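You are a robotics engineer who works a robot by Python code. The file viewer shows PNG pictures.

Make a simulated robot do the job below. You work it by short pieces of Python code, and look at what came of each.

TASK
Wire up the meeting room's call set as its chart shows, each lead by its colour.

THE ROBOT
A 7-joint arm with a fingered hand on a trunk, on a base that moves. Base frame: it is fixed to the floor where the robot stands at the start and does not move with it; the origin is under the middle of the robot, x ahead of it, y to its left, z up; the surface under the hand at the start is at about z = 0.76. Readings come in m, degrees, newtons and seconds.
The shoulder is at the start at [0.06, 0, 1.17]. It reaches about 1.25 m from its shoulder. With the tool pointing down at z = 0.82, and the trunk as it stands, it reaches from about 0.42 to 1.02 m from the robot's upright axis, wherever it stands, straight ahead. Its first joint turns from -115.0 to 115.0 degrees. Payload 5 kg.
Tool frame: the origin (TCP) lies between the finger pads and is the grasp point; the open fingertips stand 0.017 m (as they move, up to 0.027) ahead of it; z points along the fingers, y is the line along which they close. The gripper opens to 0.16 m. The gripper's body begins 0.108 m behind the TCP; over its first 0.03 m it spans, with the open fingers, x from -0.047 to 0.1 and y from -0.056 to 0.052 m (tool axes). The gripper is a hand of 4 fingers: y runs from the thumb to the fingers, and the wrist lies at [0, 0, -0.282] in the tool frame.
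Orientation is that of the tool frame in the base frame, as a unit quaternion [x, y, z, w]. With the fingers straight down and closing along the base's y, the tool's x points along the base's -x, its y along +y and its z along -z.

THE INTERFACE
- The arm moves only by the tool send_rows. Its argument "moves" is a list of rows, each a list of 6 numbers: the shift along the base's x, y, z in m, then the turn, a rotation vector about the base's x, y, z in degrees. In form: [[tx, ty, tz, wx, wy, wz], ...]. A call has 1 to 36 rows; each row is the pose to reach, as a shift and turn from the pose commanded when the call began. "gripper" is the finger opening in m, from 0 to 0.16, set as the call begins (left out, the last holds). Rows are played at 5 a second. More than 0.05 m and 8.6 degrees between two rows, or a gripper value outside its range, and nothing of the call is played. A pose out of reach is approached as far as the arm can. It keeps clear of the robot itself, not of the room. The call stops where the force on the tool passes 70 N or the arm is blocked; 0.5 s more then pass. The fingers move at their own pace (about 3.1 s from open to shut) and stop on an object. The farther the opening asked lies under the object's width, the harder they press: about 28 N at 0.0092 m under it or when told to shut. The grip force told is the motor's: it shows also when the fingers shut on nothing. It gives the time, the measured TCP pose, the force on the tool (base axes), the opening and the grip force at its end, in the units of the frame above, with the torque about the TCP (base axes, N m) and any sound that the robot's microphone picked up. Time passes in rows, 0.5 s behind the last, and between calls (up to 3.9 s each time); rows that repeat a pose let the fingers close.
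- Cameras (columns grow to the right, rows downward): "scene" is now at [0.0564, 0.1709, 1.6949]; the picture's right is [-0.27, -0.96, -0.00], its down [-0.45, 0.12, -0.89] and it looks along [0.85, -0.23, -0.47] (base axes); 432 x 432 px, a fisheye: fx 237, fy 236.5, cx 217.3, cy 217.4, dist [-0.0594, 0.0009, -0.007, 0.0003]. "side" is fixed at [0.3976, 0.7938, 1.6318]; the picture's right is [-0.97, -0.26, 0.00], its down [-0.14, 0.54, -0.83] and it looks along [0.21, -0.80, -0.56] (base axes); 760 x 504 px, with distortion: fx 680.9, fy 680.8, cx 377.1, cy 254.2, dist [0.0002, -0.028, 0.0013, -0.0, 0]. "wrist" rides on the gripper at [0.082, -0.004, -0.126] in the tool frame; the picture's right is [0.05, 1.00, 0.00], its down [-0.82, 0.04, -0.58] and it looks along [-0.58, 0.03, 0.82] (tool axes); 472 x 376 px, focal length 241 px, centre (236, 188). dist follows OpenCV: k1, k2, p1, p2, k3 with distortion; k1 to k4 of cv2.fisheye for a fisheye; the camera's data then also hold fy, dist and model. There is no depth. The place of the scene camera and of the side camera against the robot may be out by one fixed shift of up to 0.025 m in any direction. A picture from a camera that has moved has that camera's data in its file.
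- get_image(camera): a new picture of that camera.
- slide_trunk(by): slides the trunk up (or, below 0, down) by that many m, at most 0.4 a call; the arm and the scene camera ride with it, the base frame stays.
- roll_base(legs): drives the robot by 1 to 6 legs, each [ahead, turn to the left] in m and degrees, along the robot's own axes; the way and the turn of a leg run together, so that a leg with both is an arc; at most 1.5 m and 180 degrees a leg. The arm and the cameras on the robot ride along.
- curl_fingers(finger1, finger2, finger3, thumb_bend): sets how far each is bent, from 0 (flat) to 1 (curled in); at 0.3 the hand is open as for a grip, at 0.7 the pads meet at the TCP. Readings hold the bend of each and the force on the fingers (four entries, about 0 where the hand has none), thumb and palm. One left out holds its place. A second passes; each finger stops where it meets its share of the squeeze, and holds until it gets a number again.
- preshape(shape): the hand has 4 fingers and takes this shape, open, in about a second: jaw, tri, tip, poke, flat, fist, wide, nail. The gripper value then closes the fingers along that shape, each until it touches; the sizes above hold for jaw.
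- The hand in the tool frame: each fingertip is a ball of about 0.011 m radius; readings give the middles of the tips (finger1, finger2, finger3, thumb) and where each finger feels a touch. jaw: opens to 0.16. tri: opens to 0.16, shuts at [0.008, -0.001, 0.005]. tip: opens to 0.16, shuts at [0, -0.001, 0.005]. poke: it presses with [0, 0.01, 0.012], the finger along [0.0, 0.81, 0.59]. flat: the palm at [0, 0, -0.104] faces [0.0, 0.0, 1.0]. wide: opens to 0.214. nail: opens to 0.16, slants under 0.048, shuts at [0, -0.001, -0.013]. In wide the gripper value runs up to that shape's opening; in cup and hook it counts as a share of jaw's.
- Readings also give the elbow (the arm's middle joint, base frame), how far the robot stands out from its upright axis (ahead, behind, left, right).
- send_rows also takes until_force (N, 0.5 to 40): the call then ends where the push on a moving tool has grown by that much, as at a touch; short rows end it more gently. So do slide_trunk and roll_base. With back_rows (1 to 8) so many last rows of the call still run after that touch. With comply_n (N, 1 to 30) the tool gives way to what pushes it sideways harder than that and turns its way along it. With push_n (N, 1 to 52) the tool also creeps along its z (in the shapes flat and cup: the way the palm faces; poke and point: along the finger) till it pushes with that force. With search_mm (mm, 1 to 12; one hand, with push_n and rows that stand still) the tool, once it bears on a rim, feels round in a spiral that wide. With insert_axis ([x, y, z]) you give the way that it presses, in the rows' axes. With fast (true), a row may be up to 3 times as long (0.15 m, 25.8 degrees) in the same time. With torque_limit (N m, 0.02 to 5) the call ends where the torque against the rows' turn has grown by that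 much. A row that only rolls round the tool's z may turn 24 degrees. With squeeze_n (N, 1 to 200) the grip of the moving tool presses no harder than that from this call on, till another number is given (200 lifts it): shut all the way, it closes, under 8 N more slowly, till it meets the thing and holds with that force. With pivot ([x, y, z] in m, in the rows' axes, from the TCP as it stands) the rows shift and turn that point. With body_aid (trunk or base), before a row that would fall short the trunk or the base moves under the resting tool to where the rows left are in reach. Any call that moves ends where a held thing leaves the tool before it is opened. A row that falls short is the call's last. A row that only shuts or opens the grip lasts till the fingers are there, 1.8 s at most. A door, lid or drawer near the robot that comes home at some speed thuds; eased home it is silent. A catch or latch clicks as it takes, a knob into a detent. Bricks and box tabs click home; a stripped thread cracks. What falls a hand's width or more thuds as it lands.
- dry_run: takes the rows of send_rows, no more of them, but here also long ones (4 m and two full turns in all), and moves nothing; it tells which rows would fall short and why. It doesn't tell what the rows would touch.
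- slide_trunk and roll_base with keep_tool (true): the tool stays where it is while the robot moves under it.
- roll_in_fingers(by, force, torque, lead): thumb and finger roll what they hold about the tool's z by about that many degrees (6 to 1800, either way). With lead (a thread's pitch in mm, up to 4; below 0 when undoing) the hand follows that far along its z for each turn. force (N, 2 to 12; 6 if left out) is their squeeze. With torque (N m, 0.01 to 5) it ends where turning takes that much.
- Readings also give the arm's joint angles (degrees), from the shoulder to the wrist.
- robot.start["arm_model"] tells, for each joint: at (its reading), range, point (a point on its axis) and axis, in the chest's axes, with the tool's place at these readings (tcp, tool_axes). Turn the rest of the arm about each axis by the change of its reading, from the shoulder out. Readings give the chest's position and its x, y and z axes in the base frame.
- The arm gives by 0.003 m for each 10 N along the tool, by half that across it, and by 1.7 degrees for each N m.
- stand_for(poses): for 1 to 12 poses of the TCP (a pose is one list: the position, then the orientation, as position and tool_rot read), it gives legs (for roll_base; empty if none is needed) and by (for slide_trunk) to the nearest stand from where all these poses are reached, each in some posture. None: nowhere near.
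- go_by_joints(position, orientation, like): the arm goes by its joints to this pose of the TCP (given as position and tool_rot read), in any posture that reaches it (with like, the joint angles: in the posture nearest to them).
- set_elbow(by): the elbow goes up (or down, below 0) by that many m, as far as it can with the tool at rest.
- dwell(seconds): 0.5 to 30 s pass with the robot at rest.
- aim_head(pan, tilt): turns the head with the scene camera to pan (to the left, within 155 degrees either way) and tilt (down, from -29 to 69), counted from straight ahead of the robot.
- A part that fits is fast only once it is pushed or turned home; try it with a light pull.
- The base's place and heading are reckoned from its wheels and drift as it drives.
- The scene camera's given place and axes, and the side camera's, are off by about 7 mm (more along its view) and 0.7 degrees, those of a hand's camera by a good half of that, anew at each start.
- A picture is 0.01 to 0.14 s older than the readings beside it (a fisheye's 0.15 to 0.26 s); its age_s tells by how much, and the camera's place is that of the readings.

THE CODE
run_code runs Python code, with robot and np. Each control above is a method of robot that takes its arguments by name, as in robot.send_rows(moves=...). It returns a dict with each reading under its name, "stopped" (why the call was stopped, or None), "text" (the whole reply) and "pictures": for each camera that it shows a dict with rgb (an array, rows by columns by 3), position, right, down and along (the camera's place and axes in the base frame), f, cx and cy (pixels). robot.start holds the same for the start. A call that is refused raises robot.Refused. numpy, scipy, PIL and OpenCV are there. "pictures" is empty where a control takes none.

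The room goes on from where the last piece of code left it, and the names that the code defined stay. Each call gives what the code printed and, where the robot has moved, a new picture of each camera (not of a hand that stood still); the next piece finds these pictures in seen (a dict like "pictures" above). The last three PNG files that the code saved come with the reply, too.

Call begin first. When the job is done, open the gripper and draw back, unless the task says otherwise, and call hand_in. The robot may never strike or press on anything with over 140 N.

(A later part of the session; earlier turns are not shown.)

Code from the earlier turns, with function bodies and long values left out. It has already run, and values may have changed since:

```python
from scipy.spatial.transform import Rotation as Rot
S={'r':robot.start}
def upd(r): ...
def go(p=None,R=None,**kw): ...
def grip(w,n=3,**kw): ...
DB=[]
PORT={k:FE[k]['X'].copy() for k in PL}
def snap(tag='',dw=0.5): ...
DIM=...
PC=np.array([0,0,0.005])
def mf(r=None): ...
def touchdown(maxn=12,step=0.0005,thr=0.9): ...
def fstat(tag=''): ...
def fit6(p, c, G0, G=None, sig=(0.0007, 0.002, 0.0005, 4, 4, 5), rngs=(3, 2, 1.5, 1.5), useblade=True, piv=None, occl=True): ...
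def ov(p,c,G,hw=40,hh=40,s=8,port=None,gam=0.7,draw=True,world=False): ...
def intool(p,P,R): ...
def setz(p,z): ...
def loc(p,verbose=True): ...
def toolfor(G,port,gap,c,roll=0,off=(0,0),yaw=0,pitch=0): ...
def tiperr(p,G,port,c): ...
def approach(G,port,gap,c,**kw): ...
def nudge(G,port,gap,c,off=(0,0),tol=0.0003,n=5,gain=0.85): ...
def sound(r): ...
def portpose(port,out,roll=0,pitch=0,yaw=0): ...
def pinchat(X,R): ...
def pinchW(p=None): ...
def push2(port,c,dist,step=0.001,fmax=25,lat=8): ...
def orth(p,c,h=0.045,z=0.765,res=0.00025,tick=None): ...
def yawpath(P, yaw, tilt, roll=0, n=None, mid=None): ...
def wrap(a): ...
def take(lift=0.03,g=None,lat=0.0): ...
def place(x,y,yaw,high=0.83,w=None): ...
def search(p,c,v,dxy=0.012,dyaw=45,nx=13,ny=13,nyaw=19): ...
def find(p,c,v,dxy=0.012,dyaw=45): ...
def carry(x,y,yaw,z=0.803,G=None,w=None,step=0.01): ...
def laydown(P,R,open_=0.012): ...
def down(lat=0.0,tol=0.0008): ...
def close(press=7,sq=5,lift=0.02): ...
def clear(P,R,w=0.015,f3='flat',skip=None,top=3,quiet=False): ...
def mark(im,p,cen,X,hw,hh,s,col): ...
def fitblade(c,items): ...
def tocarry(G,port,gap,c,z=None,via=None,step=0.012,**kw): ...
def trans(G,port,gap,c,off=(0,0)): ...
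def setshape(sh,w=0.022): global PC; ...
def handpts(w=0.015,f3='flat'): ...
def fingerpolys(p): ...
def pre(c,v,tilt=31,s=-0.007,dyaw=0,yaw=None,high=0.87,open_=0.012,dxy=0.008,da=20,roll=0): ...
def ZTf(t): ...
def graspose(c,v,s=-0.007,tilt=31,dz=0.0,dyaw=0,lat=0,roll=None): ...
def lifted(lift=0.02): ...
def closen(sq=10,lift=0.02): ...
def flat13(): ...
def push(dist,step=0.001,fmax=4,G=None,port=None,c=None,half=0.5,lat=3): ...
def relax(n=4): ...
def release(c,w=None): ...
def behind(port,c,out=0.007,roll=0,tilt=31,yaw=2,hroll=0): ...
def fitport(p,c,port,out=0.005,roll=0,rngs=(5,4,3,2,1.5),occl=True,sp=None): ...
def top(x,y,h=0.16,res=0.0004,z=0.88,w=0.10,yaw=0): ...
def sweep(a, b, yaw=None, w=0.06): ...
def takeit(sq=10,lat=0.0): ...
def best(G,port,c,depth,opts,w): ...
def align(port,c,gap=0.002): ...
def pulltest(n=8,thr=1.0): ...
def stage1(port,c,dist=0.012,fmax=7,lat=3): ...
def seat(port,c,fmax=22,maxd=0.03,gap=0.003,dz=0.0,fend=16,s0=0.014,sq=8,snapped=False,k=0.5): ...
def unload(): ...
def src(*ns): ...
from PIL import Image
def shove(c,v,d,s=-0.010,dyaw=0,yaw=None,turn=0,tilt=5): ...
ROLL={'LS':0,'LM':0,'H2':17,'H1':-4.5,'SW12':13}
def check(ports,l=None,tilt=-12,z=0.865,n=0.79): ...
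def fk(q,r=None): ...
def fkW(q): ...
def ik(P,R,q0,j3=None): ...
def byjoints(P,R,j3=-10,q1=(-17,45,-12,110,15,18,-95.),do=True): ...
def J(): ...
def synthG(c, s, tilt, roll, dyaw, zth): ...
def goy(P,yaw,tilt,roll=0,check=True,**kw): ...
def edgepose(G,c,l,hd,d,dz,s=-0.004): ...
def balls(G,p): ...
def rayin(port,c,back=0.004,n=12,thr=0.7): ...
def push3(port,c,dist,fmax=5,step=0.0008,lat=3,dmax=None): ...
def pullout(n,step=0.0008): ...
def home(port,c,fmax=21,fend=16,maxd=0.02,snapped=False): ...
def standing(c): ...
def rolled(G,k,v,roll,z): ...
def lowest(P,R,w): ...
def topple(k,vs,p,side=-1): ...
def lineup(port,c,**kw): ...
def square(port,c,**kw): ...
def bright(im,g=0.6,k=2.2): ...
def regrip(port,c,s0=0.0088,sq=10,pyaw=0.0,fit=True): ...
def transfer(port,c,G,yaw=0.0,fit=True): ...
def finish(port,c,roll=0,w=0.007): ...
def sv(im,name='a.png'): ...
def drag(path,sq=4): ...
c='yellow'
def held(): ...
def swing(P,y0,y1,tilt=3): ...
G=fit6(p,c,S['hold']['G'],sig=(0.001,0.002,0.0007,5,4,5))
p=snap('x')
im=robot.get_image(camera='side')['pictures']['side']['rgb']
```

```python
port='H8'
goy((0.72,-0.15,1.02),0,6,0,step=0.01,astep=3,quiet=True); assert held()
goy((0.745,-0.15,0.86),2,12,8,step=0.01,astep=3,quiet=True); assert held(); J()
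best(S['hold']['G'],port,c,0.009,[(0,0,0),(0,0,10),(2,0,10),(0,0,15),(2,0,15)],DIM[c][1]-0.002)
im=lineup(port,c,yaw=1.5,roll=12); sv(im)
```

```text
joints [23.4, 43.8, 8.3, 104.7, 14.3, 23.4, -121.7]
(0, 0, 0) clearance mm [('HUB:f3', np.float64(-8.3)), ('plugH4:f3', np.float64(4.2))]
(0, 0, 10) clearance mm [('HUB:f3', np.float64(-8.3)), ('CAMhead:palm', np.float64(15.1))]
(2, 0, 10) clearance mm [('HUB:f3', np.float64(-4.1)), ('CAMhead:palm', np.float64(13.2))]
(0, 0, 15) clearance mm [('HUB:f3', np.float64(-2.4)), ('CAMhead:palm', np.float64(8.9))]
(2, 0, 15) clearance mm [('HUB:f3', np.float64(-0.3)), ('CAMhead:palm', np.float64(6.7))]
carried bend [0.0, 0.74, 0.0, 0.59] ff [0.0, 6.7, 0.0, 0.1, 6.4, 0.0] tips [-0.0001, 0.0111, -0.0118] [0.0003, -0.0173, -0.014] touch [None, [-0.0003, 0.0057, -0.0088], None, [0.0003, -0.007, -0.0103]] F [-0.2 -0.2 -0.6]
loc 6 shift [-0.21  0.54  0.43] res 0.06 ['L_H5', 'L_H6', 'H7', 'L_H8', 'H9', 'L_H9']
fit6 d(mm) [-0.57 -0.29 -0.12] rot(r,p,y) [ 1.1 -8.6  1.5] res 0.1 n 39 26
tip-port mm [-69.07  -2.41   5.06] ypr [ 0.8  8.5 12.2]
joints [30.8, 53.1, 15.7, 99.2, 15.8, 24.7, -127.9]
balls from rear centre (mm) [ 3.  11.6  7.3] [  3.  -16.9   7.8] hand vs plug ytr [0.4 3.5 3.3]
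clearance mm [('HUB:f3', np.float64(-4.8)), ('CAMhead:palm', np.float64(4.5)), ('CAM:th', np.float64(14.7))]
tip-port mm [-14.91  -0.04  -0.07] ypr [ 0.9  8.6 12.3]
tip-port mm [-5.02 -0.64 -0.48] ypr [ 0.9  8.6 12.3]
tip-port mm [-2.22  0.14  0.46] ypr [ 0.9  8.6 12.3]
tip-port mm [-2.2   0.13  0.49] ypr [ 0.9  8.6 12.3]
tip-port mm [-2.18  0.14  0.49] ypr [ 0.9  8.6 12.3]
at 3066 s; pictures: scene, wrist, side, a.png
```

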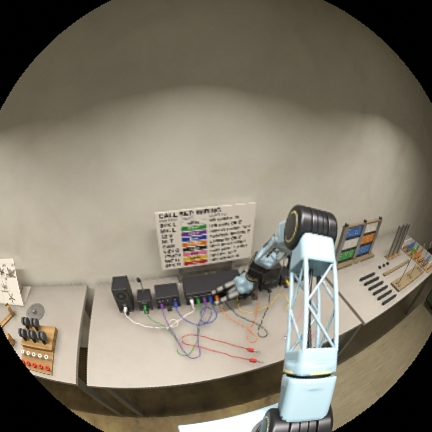

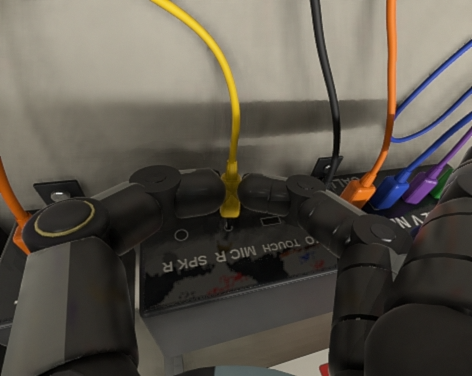

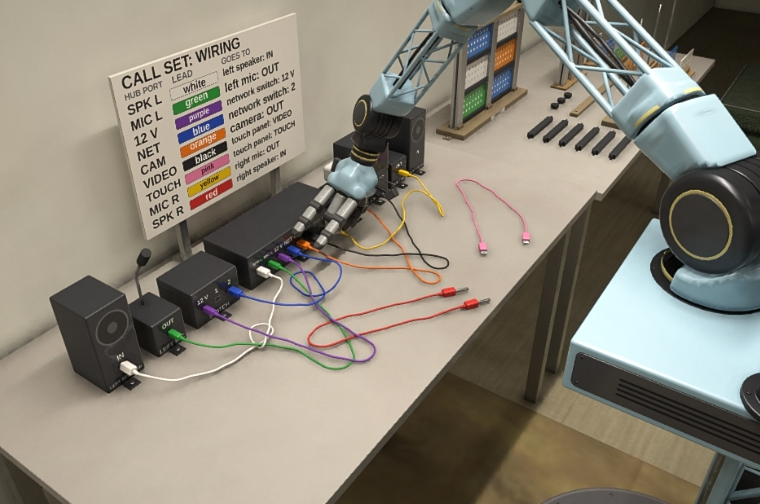

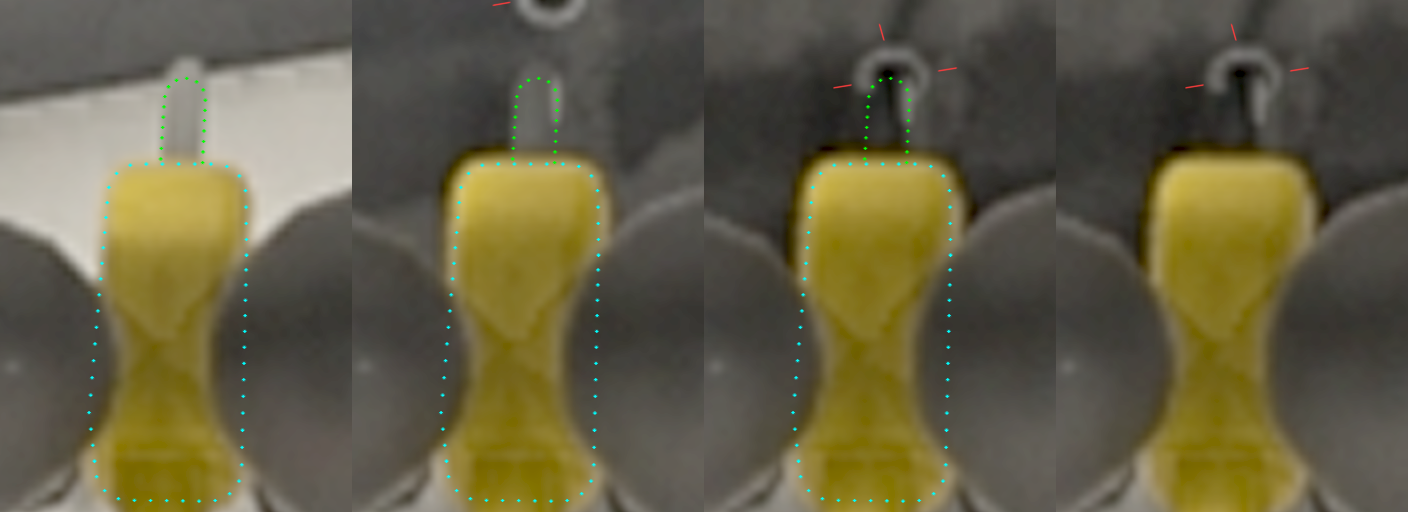

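```python
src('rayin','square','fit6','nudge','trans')
go(S['cmd'][0]+[-0.012,0,0],step=0.004,hold=2,quiet=True)
p=DB[[i for i,x in enumerate(DB) if x.get('name',x.get('tag'))=='hold'][-1]] if any(x.get('name',x.get('tag'))=='hold' for x in DB) else None
print(DB[-1].keys())
```

```text
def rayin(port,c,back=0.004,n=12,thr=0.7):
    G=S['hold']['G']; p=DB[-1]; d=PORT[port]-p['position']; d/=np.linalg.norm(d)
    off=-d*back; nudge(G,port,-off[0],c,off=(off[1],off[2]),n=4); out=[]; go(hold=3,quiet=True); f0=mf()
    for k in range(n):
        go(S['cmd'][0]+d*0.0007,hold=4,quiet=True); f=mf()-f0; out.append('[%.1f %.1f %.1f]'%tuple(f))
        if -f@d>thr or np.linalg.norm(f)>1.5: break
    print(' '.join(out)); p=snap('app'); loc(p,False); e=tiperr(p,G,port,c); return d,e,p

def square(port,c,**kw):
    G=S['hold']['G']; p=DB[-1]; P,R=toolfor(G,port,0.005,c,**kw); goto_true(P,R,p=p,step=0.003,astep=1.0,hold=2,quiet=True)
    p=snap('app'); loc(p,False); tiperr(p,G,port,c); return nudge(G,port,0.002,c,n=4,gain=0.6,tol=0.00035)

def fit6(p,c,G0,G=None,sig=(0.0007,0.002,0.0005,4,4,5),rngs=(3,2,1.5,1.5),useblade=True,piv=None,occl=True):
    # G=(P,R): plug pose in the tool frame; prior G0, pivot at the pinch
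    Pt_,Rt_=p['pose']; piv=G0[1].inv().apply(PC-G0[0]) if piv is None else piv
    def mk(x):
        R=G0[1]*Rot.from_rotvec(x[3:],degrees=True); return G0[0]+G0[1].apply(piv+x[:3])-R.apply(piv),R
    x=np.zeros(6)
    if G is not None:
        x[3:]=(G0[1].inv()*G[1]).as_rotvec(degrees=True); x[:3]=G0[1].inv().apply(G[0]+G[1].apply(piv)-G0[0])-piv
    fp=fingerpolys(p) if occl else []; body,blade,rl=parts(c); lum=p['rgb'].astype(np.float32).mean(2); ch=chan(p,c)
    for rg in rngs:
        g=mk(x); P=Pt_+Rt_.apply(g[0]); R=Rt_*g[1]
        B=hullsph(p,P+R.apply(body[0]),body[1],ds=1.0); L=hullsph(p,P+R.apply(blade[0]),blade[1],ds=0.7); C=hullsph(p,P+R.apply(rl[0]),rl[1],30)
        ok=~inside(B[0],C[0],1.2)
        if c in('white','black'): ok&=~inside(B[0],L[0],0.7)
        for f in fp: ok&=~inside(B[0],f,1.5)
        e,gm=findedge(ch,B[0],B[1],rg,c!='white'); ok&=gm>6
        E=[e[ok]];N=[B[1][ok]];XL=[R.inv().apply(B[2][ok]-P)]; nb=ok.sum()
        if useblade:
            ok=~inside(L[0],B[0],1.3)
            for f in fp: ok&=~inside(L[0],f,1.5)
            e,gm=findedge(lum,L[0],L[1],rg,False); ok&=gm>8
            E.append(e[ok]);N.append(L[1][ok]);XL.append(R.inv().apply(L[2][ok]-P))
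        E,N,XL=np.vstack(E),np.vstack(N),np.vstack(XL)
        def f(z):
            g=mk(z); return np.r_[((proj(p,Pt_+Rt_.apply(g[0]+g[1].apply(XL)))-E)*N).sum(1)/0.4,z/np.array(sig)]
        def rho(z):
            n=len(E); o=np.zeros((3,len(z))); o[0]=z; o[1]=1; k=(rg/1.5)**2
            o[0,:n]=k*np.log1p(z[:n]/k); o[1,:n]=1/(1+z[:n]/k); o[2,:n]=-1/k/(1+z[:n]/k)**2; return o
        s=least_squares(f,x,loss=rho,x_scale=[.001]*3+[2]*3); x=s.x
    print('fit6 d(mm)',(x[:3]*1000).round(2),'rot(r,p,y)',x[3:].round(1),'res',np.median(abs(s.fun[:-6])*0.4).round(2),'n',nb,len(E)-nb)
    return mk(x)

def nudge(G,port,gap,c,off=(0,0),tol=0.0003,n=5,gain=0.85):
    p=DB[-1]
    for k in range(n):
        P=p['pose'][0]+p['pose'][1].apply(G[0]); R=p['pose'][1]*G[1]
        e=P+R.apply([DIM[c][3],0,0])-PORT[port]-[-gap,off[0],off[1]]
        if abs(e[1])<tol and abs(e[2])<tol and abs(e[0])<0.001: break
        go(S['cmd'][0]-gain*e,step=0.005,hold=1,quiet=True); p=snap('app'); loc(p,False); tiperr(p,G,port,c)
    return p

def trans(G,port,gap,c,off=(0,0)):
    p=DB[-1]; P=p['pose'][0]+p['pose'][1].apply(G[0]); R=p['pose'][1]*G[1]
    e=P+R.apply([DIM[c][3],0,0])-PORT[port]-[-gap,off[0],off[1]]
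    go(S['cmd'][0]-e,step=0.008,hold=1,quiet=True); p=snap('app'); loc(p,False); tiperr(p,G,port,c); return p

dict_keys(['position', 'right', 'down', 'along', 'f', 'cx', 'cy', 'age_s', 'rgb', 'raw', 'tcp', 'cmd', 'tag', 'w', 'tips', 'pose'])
at 3067 s; pictures: scene, wrist, side
```

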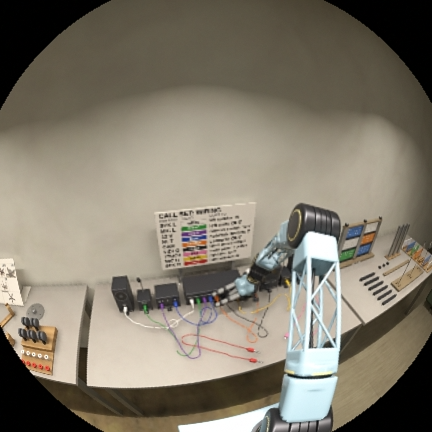

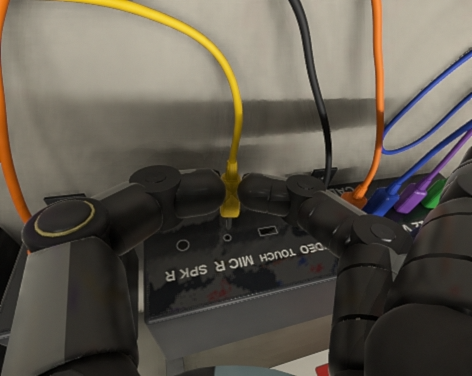

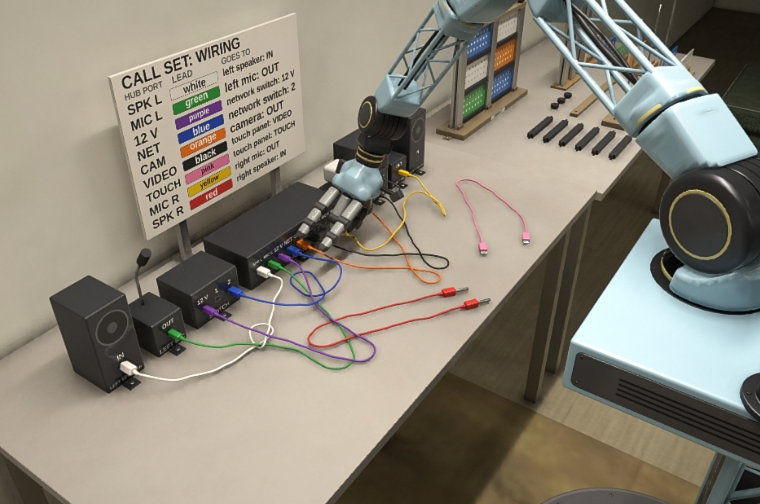

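```python
G=S['hold']['G']; ims=[]
for dp in (-4,-8):
    piv=G[1].inv().apply(PC+[0,0,-0.008]-G[0]); R1=G[1]*Rot.from_rotvec([0,dp,0],degrees=True); G1=(G[0]+G[1].apply(piv)-R1.apply(piv),R1)
    G2=fit6(p,c,G1,sig=(0.0012,0.002,0.0012,5,10,5),rngs=(4,3,2,1.5)); balls(G2,p); ims.append(ov(p,c,G2,30,32,8))
ims.append(ov(p,c,G2,30,32,8,draw=0))
sv(np.hstack(ims)); fstat()
```

```text
fit6 d(mm) [-1.88  0.14 -1.48] rot(r,p,y) [ 0.4 -2.3 -0.6] res 0.11 n 41 38
balls from rear centre (mm) [ 4.2 11.5  8.6] [  4.6 -17.    9.3] hand vs plug ytr [ 0.6 -2.8  2.9]
fit6 d(mm) [-2.35  0.16 -1.52] rot(r,p,y) [ 0.4  1.7 -0.6] res 0.11 n 42 38
balls from rear centre (mm) [ 4.  11.5  8.8] [  4.4 -17.    9.5] hand vs plug ytr [ 0.6 -2.8  3. ]
 bend [0.0, 0.74, 0.0, 0.59] ff [0.1, 6.4, 0.1, 0.1, 6.4, 0.0] tips [-0.0001, 0.0111, -0.0118] [0.0003, -0.0173, -0.014] touch [None, [-0.0002, 0.0041, -0.0089], None, [0.0, -0.0075, -0.0097]] F [0.3 0.  0.3]
at 3067 s; pictures: a.png
```

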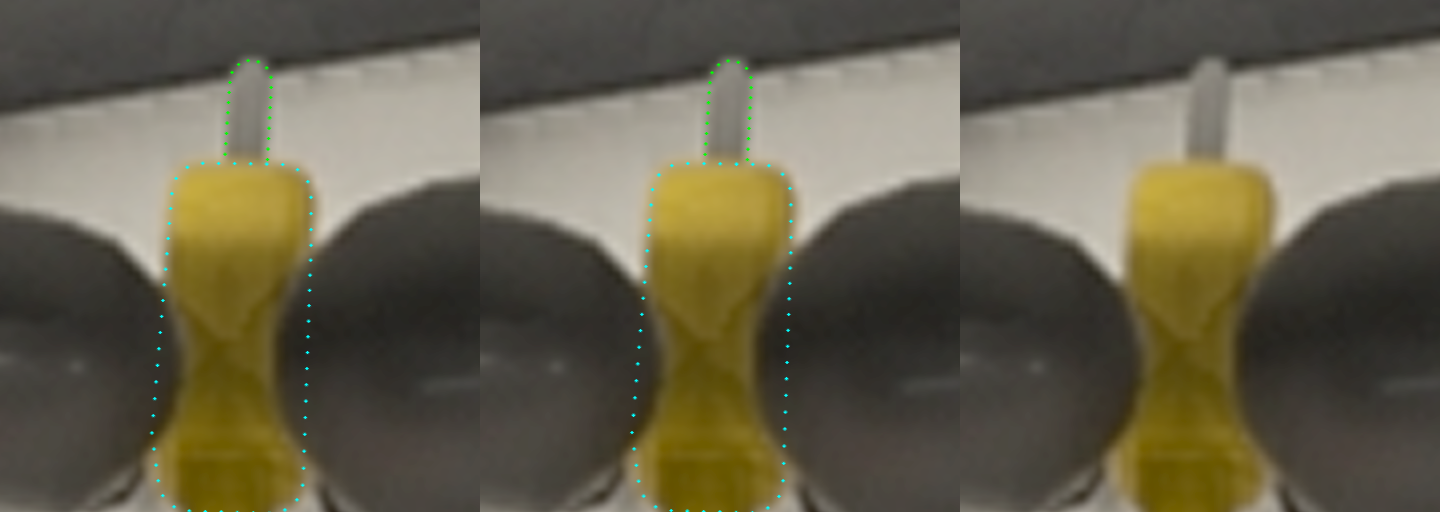

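```python
go(S['cmd'][0]+[-0.04,0,0.006],step=0.005,quiet=True); assert held()
P,R=graspose(c,(0.785,-0.155,18),-0.003,12,0.0,2,roll=3.5)
goy(P+[0,0,0.035],20,12,3.5,step=0.005,astep=2,hold=1,quiet=True); fstat()
p=snap('x'); sv(orth(p,(0.76,-0.14),0.12,res=0.0004))
print([ (P+R.apply(t)).round(4) for t in p['tips']])
```

```text
bend [0.0, 0.74, 0.0, 0.59] ff [0.0, 6.6, 0.0, 0.0, 6.3, 0.0] tips [-0.0001, 0.0111, -0.0118] [0.0003, -0.0173, -0.014] touch [None, [-0.0002, 0.005, -0.0088], None, [0.0002, -0.0067, -0.0093]] F [0.1 0.4 0. ]
[array([ 0.6902, -0.0537,  0.7795]), array([ 0.7587, -0.1518,  0.7733]), array([ 0.7473, -0.0352,  0.7905]), array([ 0.7677, -0.1789,  0.7736])]
at 3072 s; pictures: scene, wrist, side, a.png
```

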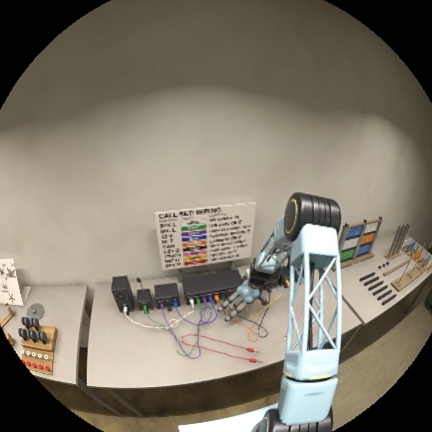

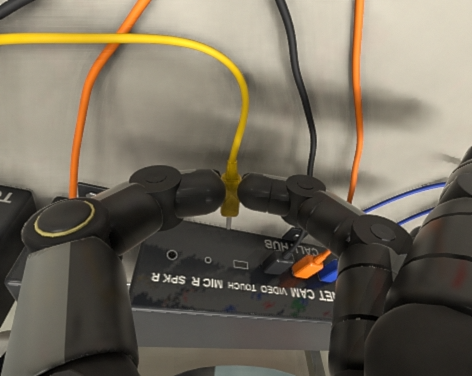

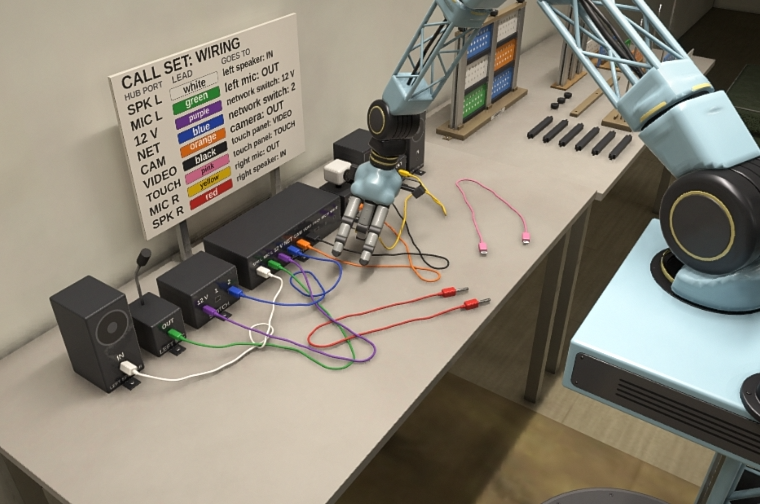

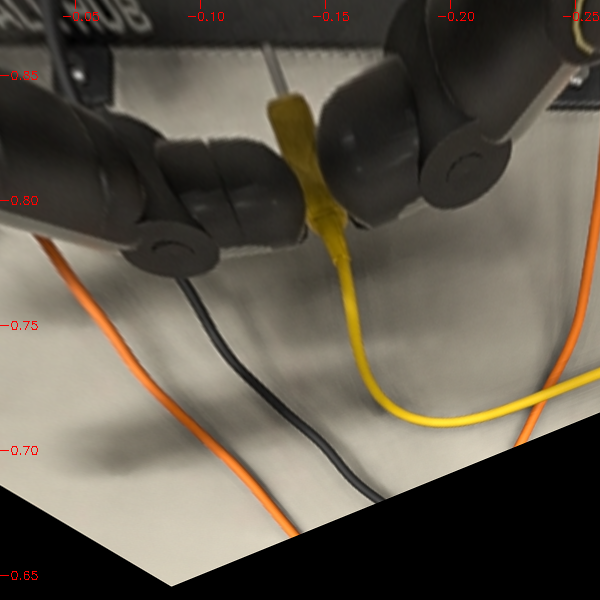

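```python
P,R=graspose(c,(0.78,-0.15,52),-0.003,12,0.0,2,roll=3.5); clear(P,R,0.022)
goy(P+[0,0,0.02],54,12,3.5,step=0.005,astep=3,hold=1,quiet=True); J()
go(P+[0,0,0.006],R,step=0.004,hold=3,quiet=True); touchdown(14,0.0007,1.5)
grip(DIM[c][1]+0.011,2); go(S['cmd'][0]+[0,0,0.033],step=0.008,hold=1,quiet=True)
p=snap('x'); v,e,n=find(p,c,(0.78,-0.15,55),0.012,40); print(v,e,n)
im=pre(c,v,tilt=12,s=-0.003,open_=0.011,roll=3.2,dyaw=4,yaw=55,high=0.80); sv(im,'a.png'); J()
d=S['pre']; P,R=graspose(c,d['v'],d['s'],d['tilt'],0,d['dyaw']); print([ (P+R.apply(t)).round(4) for t in d['p']['tips']])
```

```text
clearance mm [('plugCAM:th', np.float64(13.9)), ('relCAM:th', np.float64(14.9)), ('CAM:th', np.float64(29.2))]
joints [33.2, 57.2, 21.5, 92.5, -10.3, 32.6, -156.5]
touchdown 1 [ 0.7666 -0.1671  0.766 ] [-0.07  0.54  2.48] [0.1, 7.7, 0.0, 0.1, 7.8, 0.0] [None, [-0.0016, 0.0035, -0.0041], None, [-0.0008, -0.0084, -0.0028]]
[ 0.7821 -0.1495  9.4103] 0.1272073796375307 79
pre [ 0.7818 -0.1506  9.9216] 0.12 80 w 0.0234
clearance mm [('relCAM:th', np.float64(45.2)), ('plugCAM:th', np.float64(54.2))]
joints [23.8, 51.2, 10.6, 101.1, 1.8, 19.1, -122.6]
[array([ 0.699 , -0.0406,  0.7767]), array([ 0.753 , -0.1333,  0.7738]), array([ 0.7566, -0.0271,  0.7883]), array([ 0.7639, -0.1779,  0.7734])]
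at 3085 s; pictures: scene, wrist, side, a.png
```

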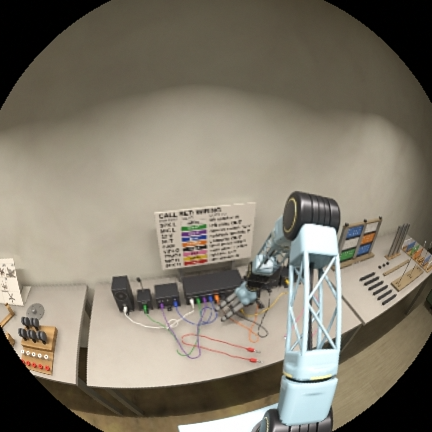

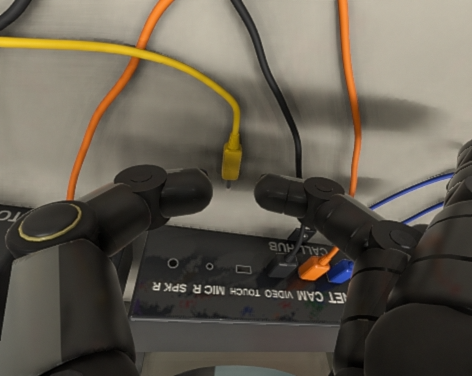

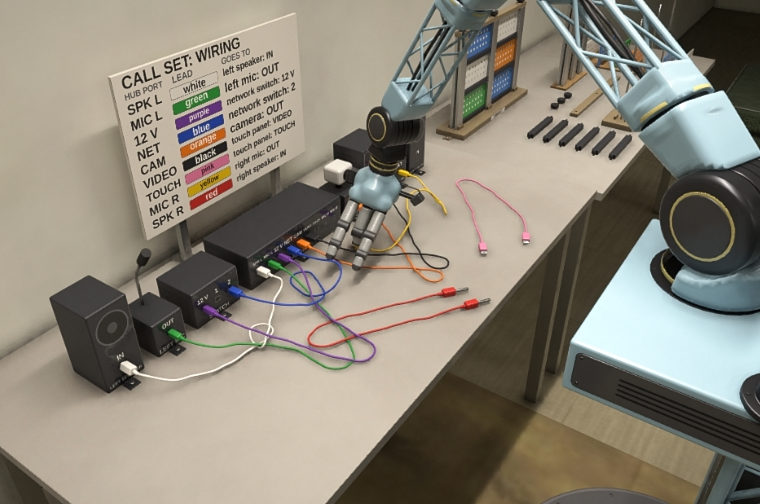

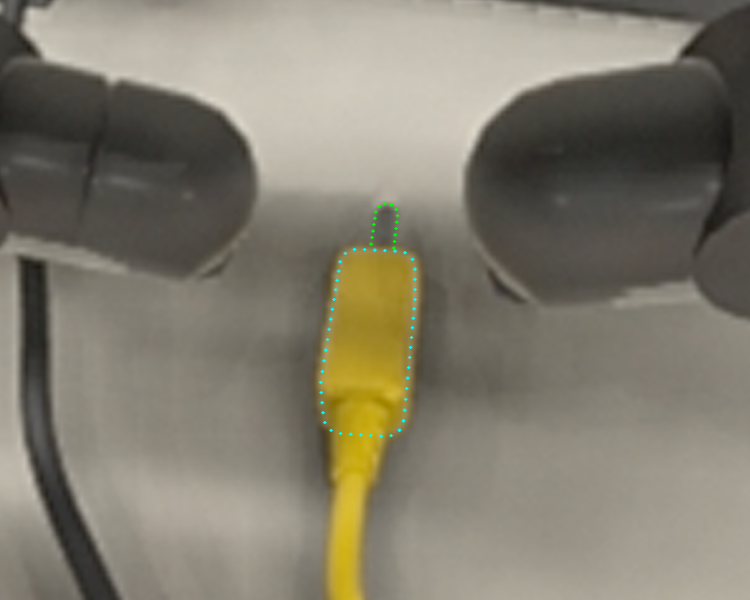

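```python
im=takeit(10); sv(im); J()
```

```text
touchdown 3 [ 0.7624 -0.152   0.7603] [ 0.32 -0.46  1.26] [0.0, 0.0, 0.0, 0.1, 1.4, 0.1] [None, None, None, [0.0082, -0.0215, -0.0015]]
down [ 0.783  -0.1495  9.6951] 0.13 79 s -3.6 lat -0.1 h 7.5
closed bend [0.12, 0.74, 0.24, 0.59] ff [3.9, 8.7, 0.0, 0.1, 8.7, 0.0] tips [-0.0001, 0.013, -0.0117] [0.0, -0.017, -0.0139] touch [[0.0321, 0.111, 0.0032], [-0.0002, 0.0051, -0.012], None, [-0.0003, -0.0063, -0.0131]] F [-0.7  1.8  3.8]
lift bend [0.22, 0.74, 0.27, 0.59] ff [0.1, 8.7, 0.0, 0.0, 8.6, 0.0] tips [-0.0001, 0.013, -0.0117] [0.0, -0.017, -0.0139] touch [None, [-0.0001, 0.0052, -0.0121], None, [0.0005, -0.007, -0.0126]] F [ 0.2  0.2 -0.1]
fit6 d(mm) [ 0.55 -0.49  0.62] rot(r,p,y) [-1.6  0.9  1.6] res 0.16 n 35 22
balls from rear centre (mm) [ 2.7 13.5  6.7] [  3.7 -16.6   6.4] hand vs plug ytr [ 2.7 13.2  4.6]
flat bend [0.02, 0.74, 0.0, 0.59] ff [0.0, 8.7, 0.1, 0.0, 8.6, 0.1] tips [-0.0001, 0.013, -0.0117] [0.0, -0.017, -0.0139] touch [None, [0.0005, 0.0045, -0.0121], None, [0.0001, -0.0066, -0.0128]] F [ 0.  -0.1 -0.3]
joints [23.1, 51.9, 10.1, 100.5, 2.9, 19.6, -123.7]
at 3104 s; pictures: scene, wrist, side, a.png
```

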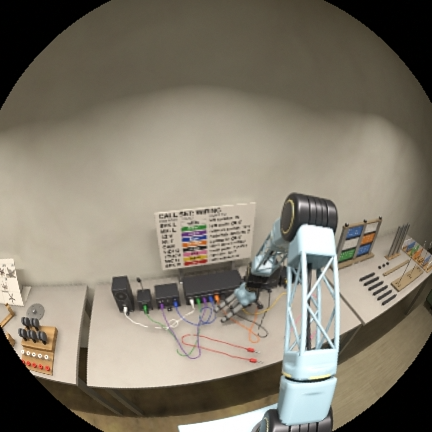

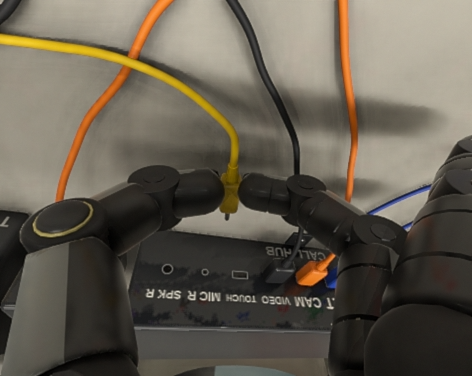

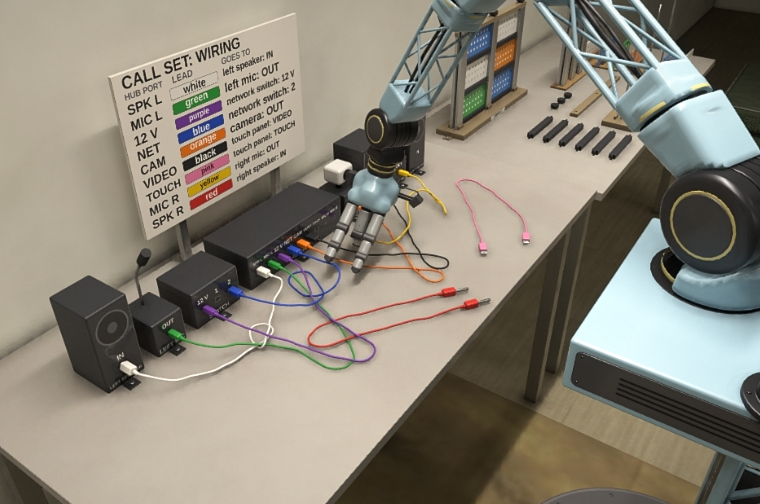

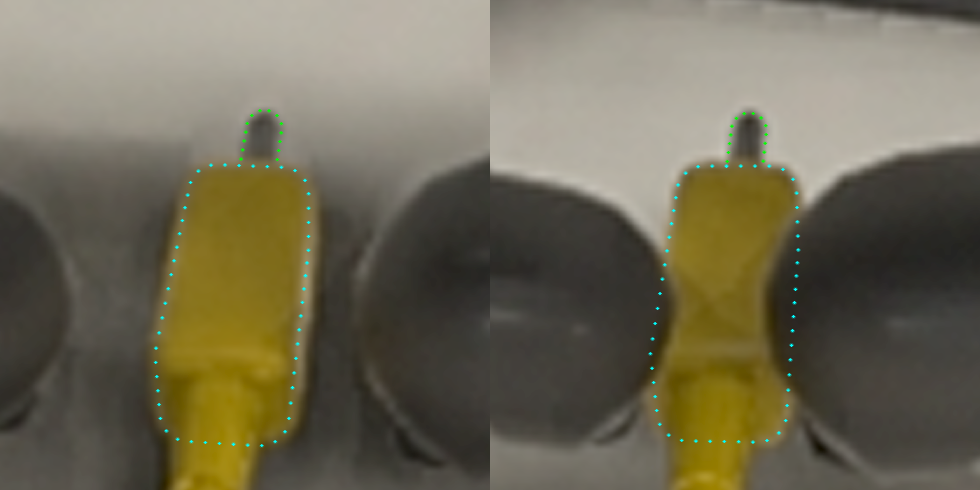

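```python
best(S['hold']['G'],port,c,0.009,[(0,0,0),(2,0,5),(0,0,10),(2,0,10),(0,0,15),(2,0,15)],DIM[c][1]-0.002)
im=lineup(port,c,yaw=2,roll=12); sv(im)
```

```text
(0, 0, 0) clearance mm [('HUB:f3', np.float64(-5.8)), ('plugH4:f3', np.float64(7.3))]
(2, 0, 5) clearance mm [('HUB:f3', np.float64(-1.5)), ('plugH6:f2', np.float64(13.4))]
(0, 0, 10) clearance mm [('HUB:f3', np.float64(-5.6)), ('plugH6:f2', np.float64(15.6))]
(2, 0, 10) clearance mm [('HUB:f3', np.float64(-1.5)), ('CAMhead:palm', np.float64(14.0))]
(0, 0, 15) clearance mm [('HUB:f3', np.float64(1.5)), ('CAMhead:palm', np.float64(11.0))]
(2, 0, 15) clearance mm [('HUB:f3', np.float64(3.7)), ('CAMhead:palm', np.float64(8.6))]
carried bend [0.02, 0.74, 0.0, 0.59] ff [0.0, 8.5, 0.1, 0.0, 8.6, 0.0] tips [-0.0001, 0.013, -0.0117] [0.0, -0.017, -0.0139] touch [None, [-0.0002, 0.0059, -0.0118], None, [0.0004, -0.0069, -0.0131]] F [ 1.6 -0.1  0. ]
loc 6 shift [-0.03  0.55  0.03] res 0.04 ['L_H5', 'L_H6', 'H7', 'L_H8', 'H9', 'L_H9']
fit6 d(mm) [ 0.53 -0.52  0.59] rot(r,p,y) [-0.8  0.8  1.7] res 0.11 n 35 22
tip-port mm [-70.43  -1.31  -0.4 ] ypr [ 1.9  0.4 12.8]
joints [34.8, 54.2, 20.2, 99.8, 12.1, 23.1, -126.9]
balls from rear centre (mm) [ 2.8 13.5  6.5] [  3.6 -16.6   6.7] hand vs plug ytr [ 2.6 13.   3.8]
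clearance mm [('HUB:f3', np.float64(2.7)), ('CAMhead:palm', np.float64(15.6)), ('plugCAM:th', np.float64(17.2))]
tip-port mm [-15.02  -0.61   0.65] ypr [ 1.7  0.4 12.7]
tip-port mm [-5.2   0.18 -0.11] ypr [ 1.7  0.4 12.8]
tip-port mm [-2.44  0.25 -0.16] ypr [ 1.7  0.5 12.8]
at 3114 s; pictures: scene, wrist, side, a.png
```

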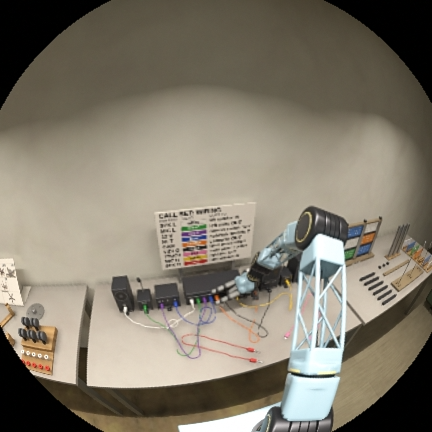

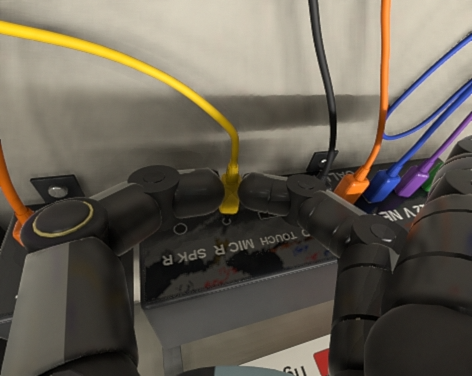

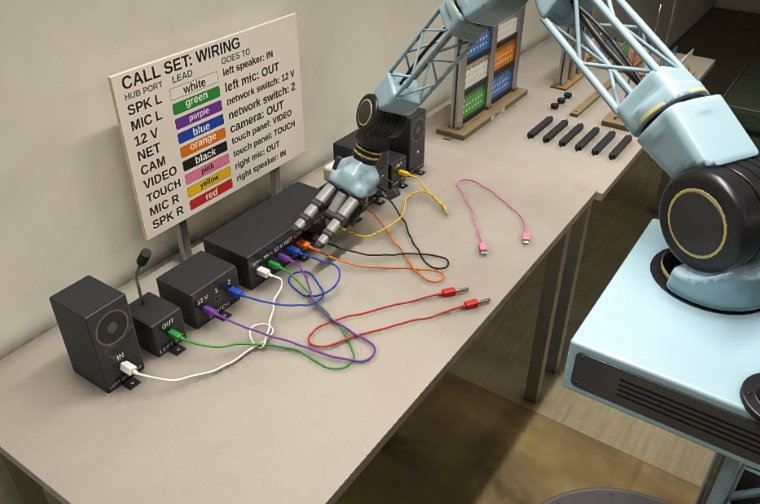

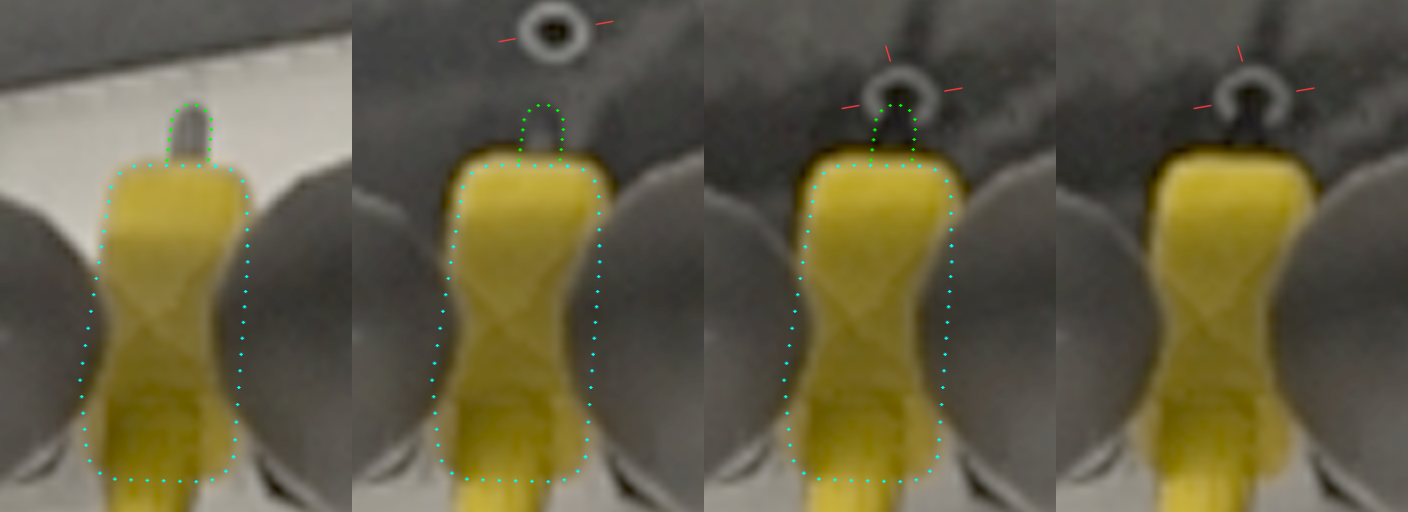

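```python
e,im=push3(port,c,0.012,fmax=6,dmax=8.5); sv(im)
```

```text
-0.8:[-0.0 0.1 -0.2] f2 8.6 th 8.6 | -0.5:[0.2 0.2 -0.3] f2 8.5 th 8.6 | -0.2:[0.2 -0.2 0.2] f2 8.5 th 8.6 | 0.2:[0.1 -0.1 -0.4] f2 8.6 th 8.6 | 0.9:[-0.2 -0.1 -0.2] f2 8.6 th 8.6 | 2.7:[-0.4 0.2 -0.1] f2 8.6 th 8.4 | 2.8:[-0.2 0.5 -0.2] f2 8.7 th 8.4 | 3.3:[-1.0 -0.1 -0.3] f2 8.8 th 8.7 | 3.9:[-2.1 0.3 -0.1] f2 8.9 th 8.7 | 5.7:[-3.4 -0.6 0.3] f2 8.9 th 8.7 | 5.9:[-3.4 0.4 0.3] f2 9.1 th 8.6 | 7.7:[-2.4 0.3 -0.0] f2 9.1 th 8.5 | 8.0:[-3.4 0.8 0.1] f2 9.3 th 8.5 | 8.8:[-4.7 0.4 0.6] f2 9.3 th 8.5
tip-port mm [ 7.73 -0.41  0.67] ypr [ 1.7  0.4 12.8]
 bend [0.02, 0.74, 0.0, 0.59] ff [0.0, 9.2, 0.0, 0.1, 8.5, 0.1] tips [-0.0001, 0.013, -0.0117] [0.0, -0.017, -0.0139] touch [None, [-0.0007, 0.0047, -0.0114], None, [-0.0003, -0.0067, -0.0134]] F [-4.9  0.1  0.2]
at 3130 s; pictures: scene, wrist, side, a.png
```

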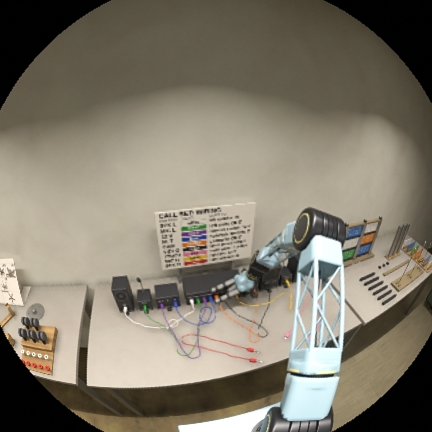

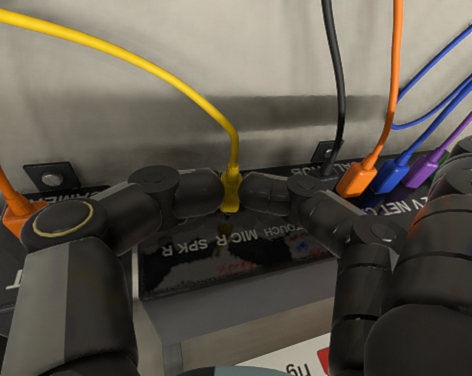

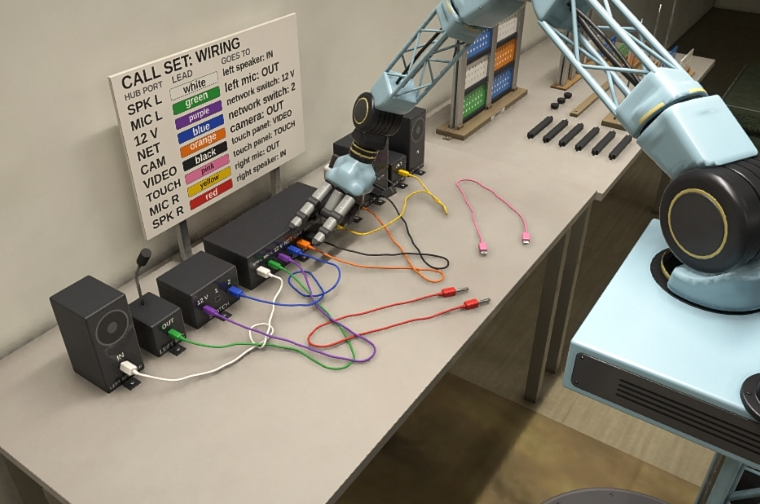

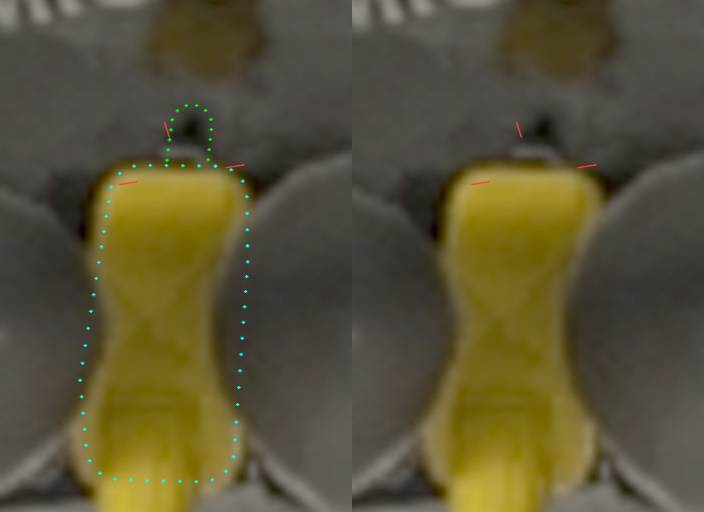

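```python
pulltest(10,0.8); release(c,DIM[c][1]+0.007)
im=behind(port,c,0.007,12); sv(im); J()
R=S['beh']['R']; clear(pinchat(PORT[port]+[-0.036,0,0],R),R,0.003,skip=port,top=3)
```

```text
pull [np.float64(-4.9), np.float64(-1.9), np.float64(-1.4), np.float64(1.4)]
open bend [0.03, 0.71, 0.01, 0.56] ff [0.0, 0.0, 0.0, 0.0, 0.0, 0.0] tips [0.0001, 0.0198, -0.0104] [-0.0001, -0.0216, -0.0135] touch None F [-0.7  0.2  0.2]
loc 6 shift [-0.48 -0.09 -0.85] res 0.03 ['L_H3', 'L_H4', 'L_H8', 'N3_1', 'N4_-1', 'N4_1']
fitport H8 out mm 8.4 roll 11.7 pitch -1.6 yaw 2.0 res 0.1 57
joints [27.2, 49.1, 16.3, 109.4, 11.6, -6.9, -123.5]
clearance mm [('HUB:f3', np.float64(13.9)), ('plugH4:f3', np.float64(14.3)), ('relH4:f3', np.float64(18.5))]
at 3151 s; pictures: scene, wrist, side, a.png
```

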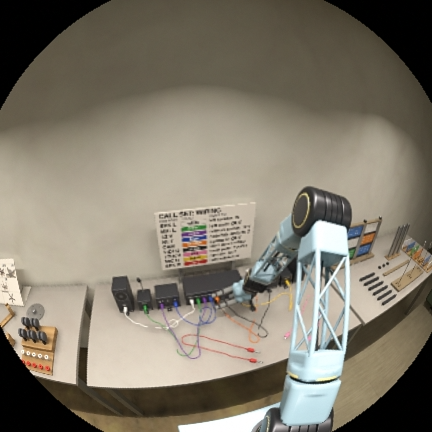

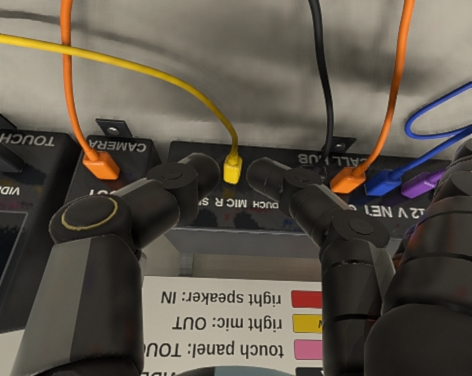

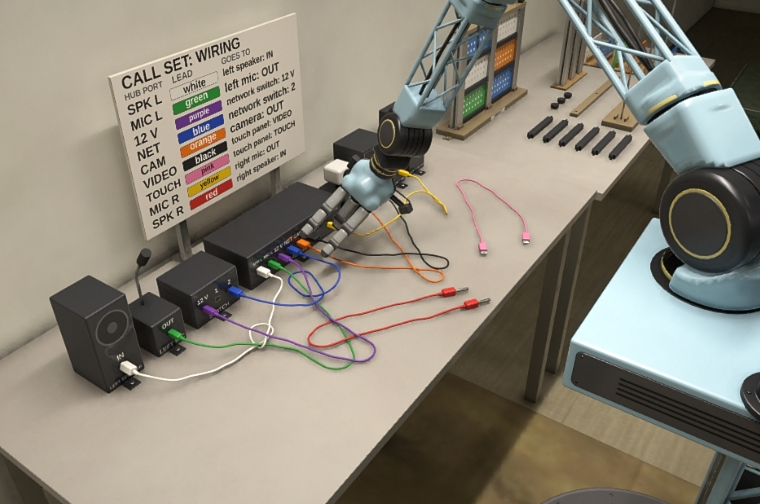

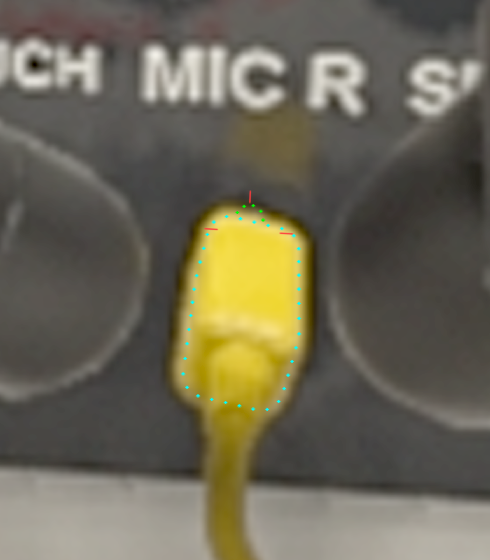

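```python
sn,im=seat(port,c); print(sn); sv(im)
if sn:
    im=finish(port,c,12); ROLL['H8']=12; sv(im,'b.png')
```

```text
clearance mm [('plugH4:f3', np.float64(14.3)), ('HUB:f3', np.float64(17.9))]
on relief bend [0.03, 0.7, 0.03, 0.7] ff [0.0, 0.7, 0.0, 0.1, 0.5, 0.0] tips [0.0001, 0.0094, 0.0084] [0.0004, -0.0143, 0.005] touch [None, [-0.0043, 0.0009, 0.0111], None, [-0.0041, -0.0042, 0.0105]] F [-0.4 -0.1  0.3]
flat bend [0.13, 0.7, 0.0, 0.7] ff [0.1, 0.7, 0.0, 0.0, 0.5, 0.0] tips [0.0001, 0.0094, 0.0084] [0.0004, -0.0143, 0.005] touch [None, [-0.0052, 0.0015, 0.0114], None, [-0.004, -0.0035, 0.0098]] F [-1.4  0.4  0.4]
start [-51.4  -0.9   0.8] [-1.7  0.2  0.7]
-50:[-4.1 0.0 0.4] | -51:[-5.5 -0.1 0.2] | -50:[-6.9 0.7 0.6] | -50:[-7.7 0.1 -0.0] | -50:[-9.5 0.5 0.1] | -49:[-11.4 0.4 -0.1] | -49:[-11.9 0.3 0.2] | -49:[-13.9 0.4 1.2] | -48:[-14.7 -0.1 0.2] | -48:[-14.6 -0.1 1.0] | -46:[-16.5 0.1 0.6] | -43:[-11.4 0.0 0.6]['heard: snap'] | -43:[-11.7 0.7 0.5] | -43:[-13.2 0.6 1.4] | -42:[-15.2 0.6 1.4] | -42:[-17.3 0.8 0.9]
end bend [0.0, 0.69, 0.0, 0.7] ff [0.0, 3.1, 0.0, 0.0, 3.1, 0.0] tips [0.0001, 0.0094, 0.0084] [0.0004, -0.0143, 0.005] touch [None, [-0.0028, 0.002, 0.0092], None, [-0.0021, -0.0039, 0.0093]] F [-17.3   0.8   0.9]
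True
fitport H8 out mm -0.6 roll 16.0 pitch -0.1 yaw 0.1 res 0.17 56
at 3190 s; pictures: scene, wrist, side, a.png, b.png
```

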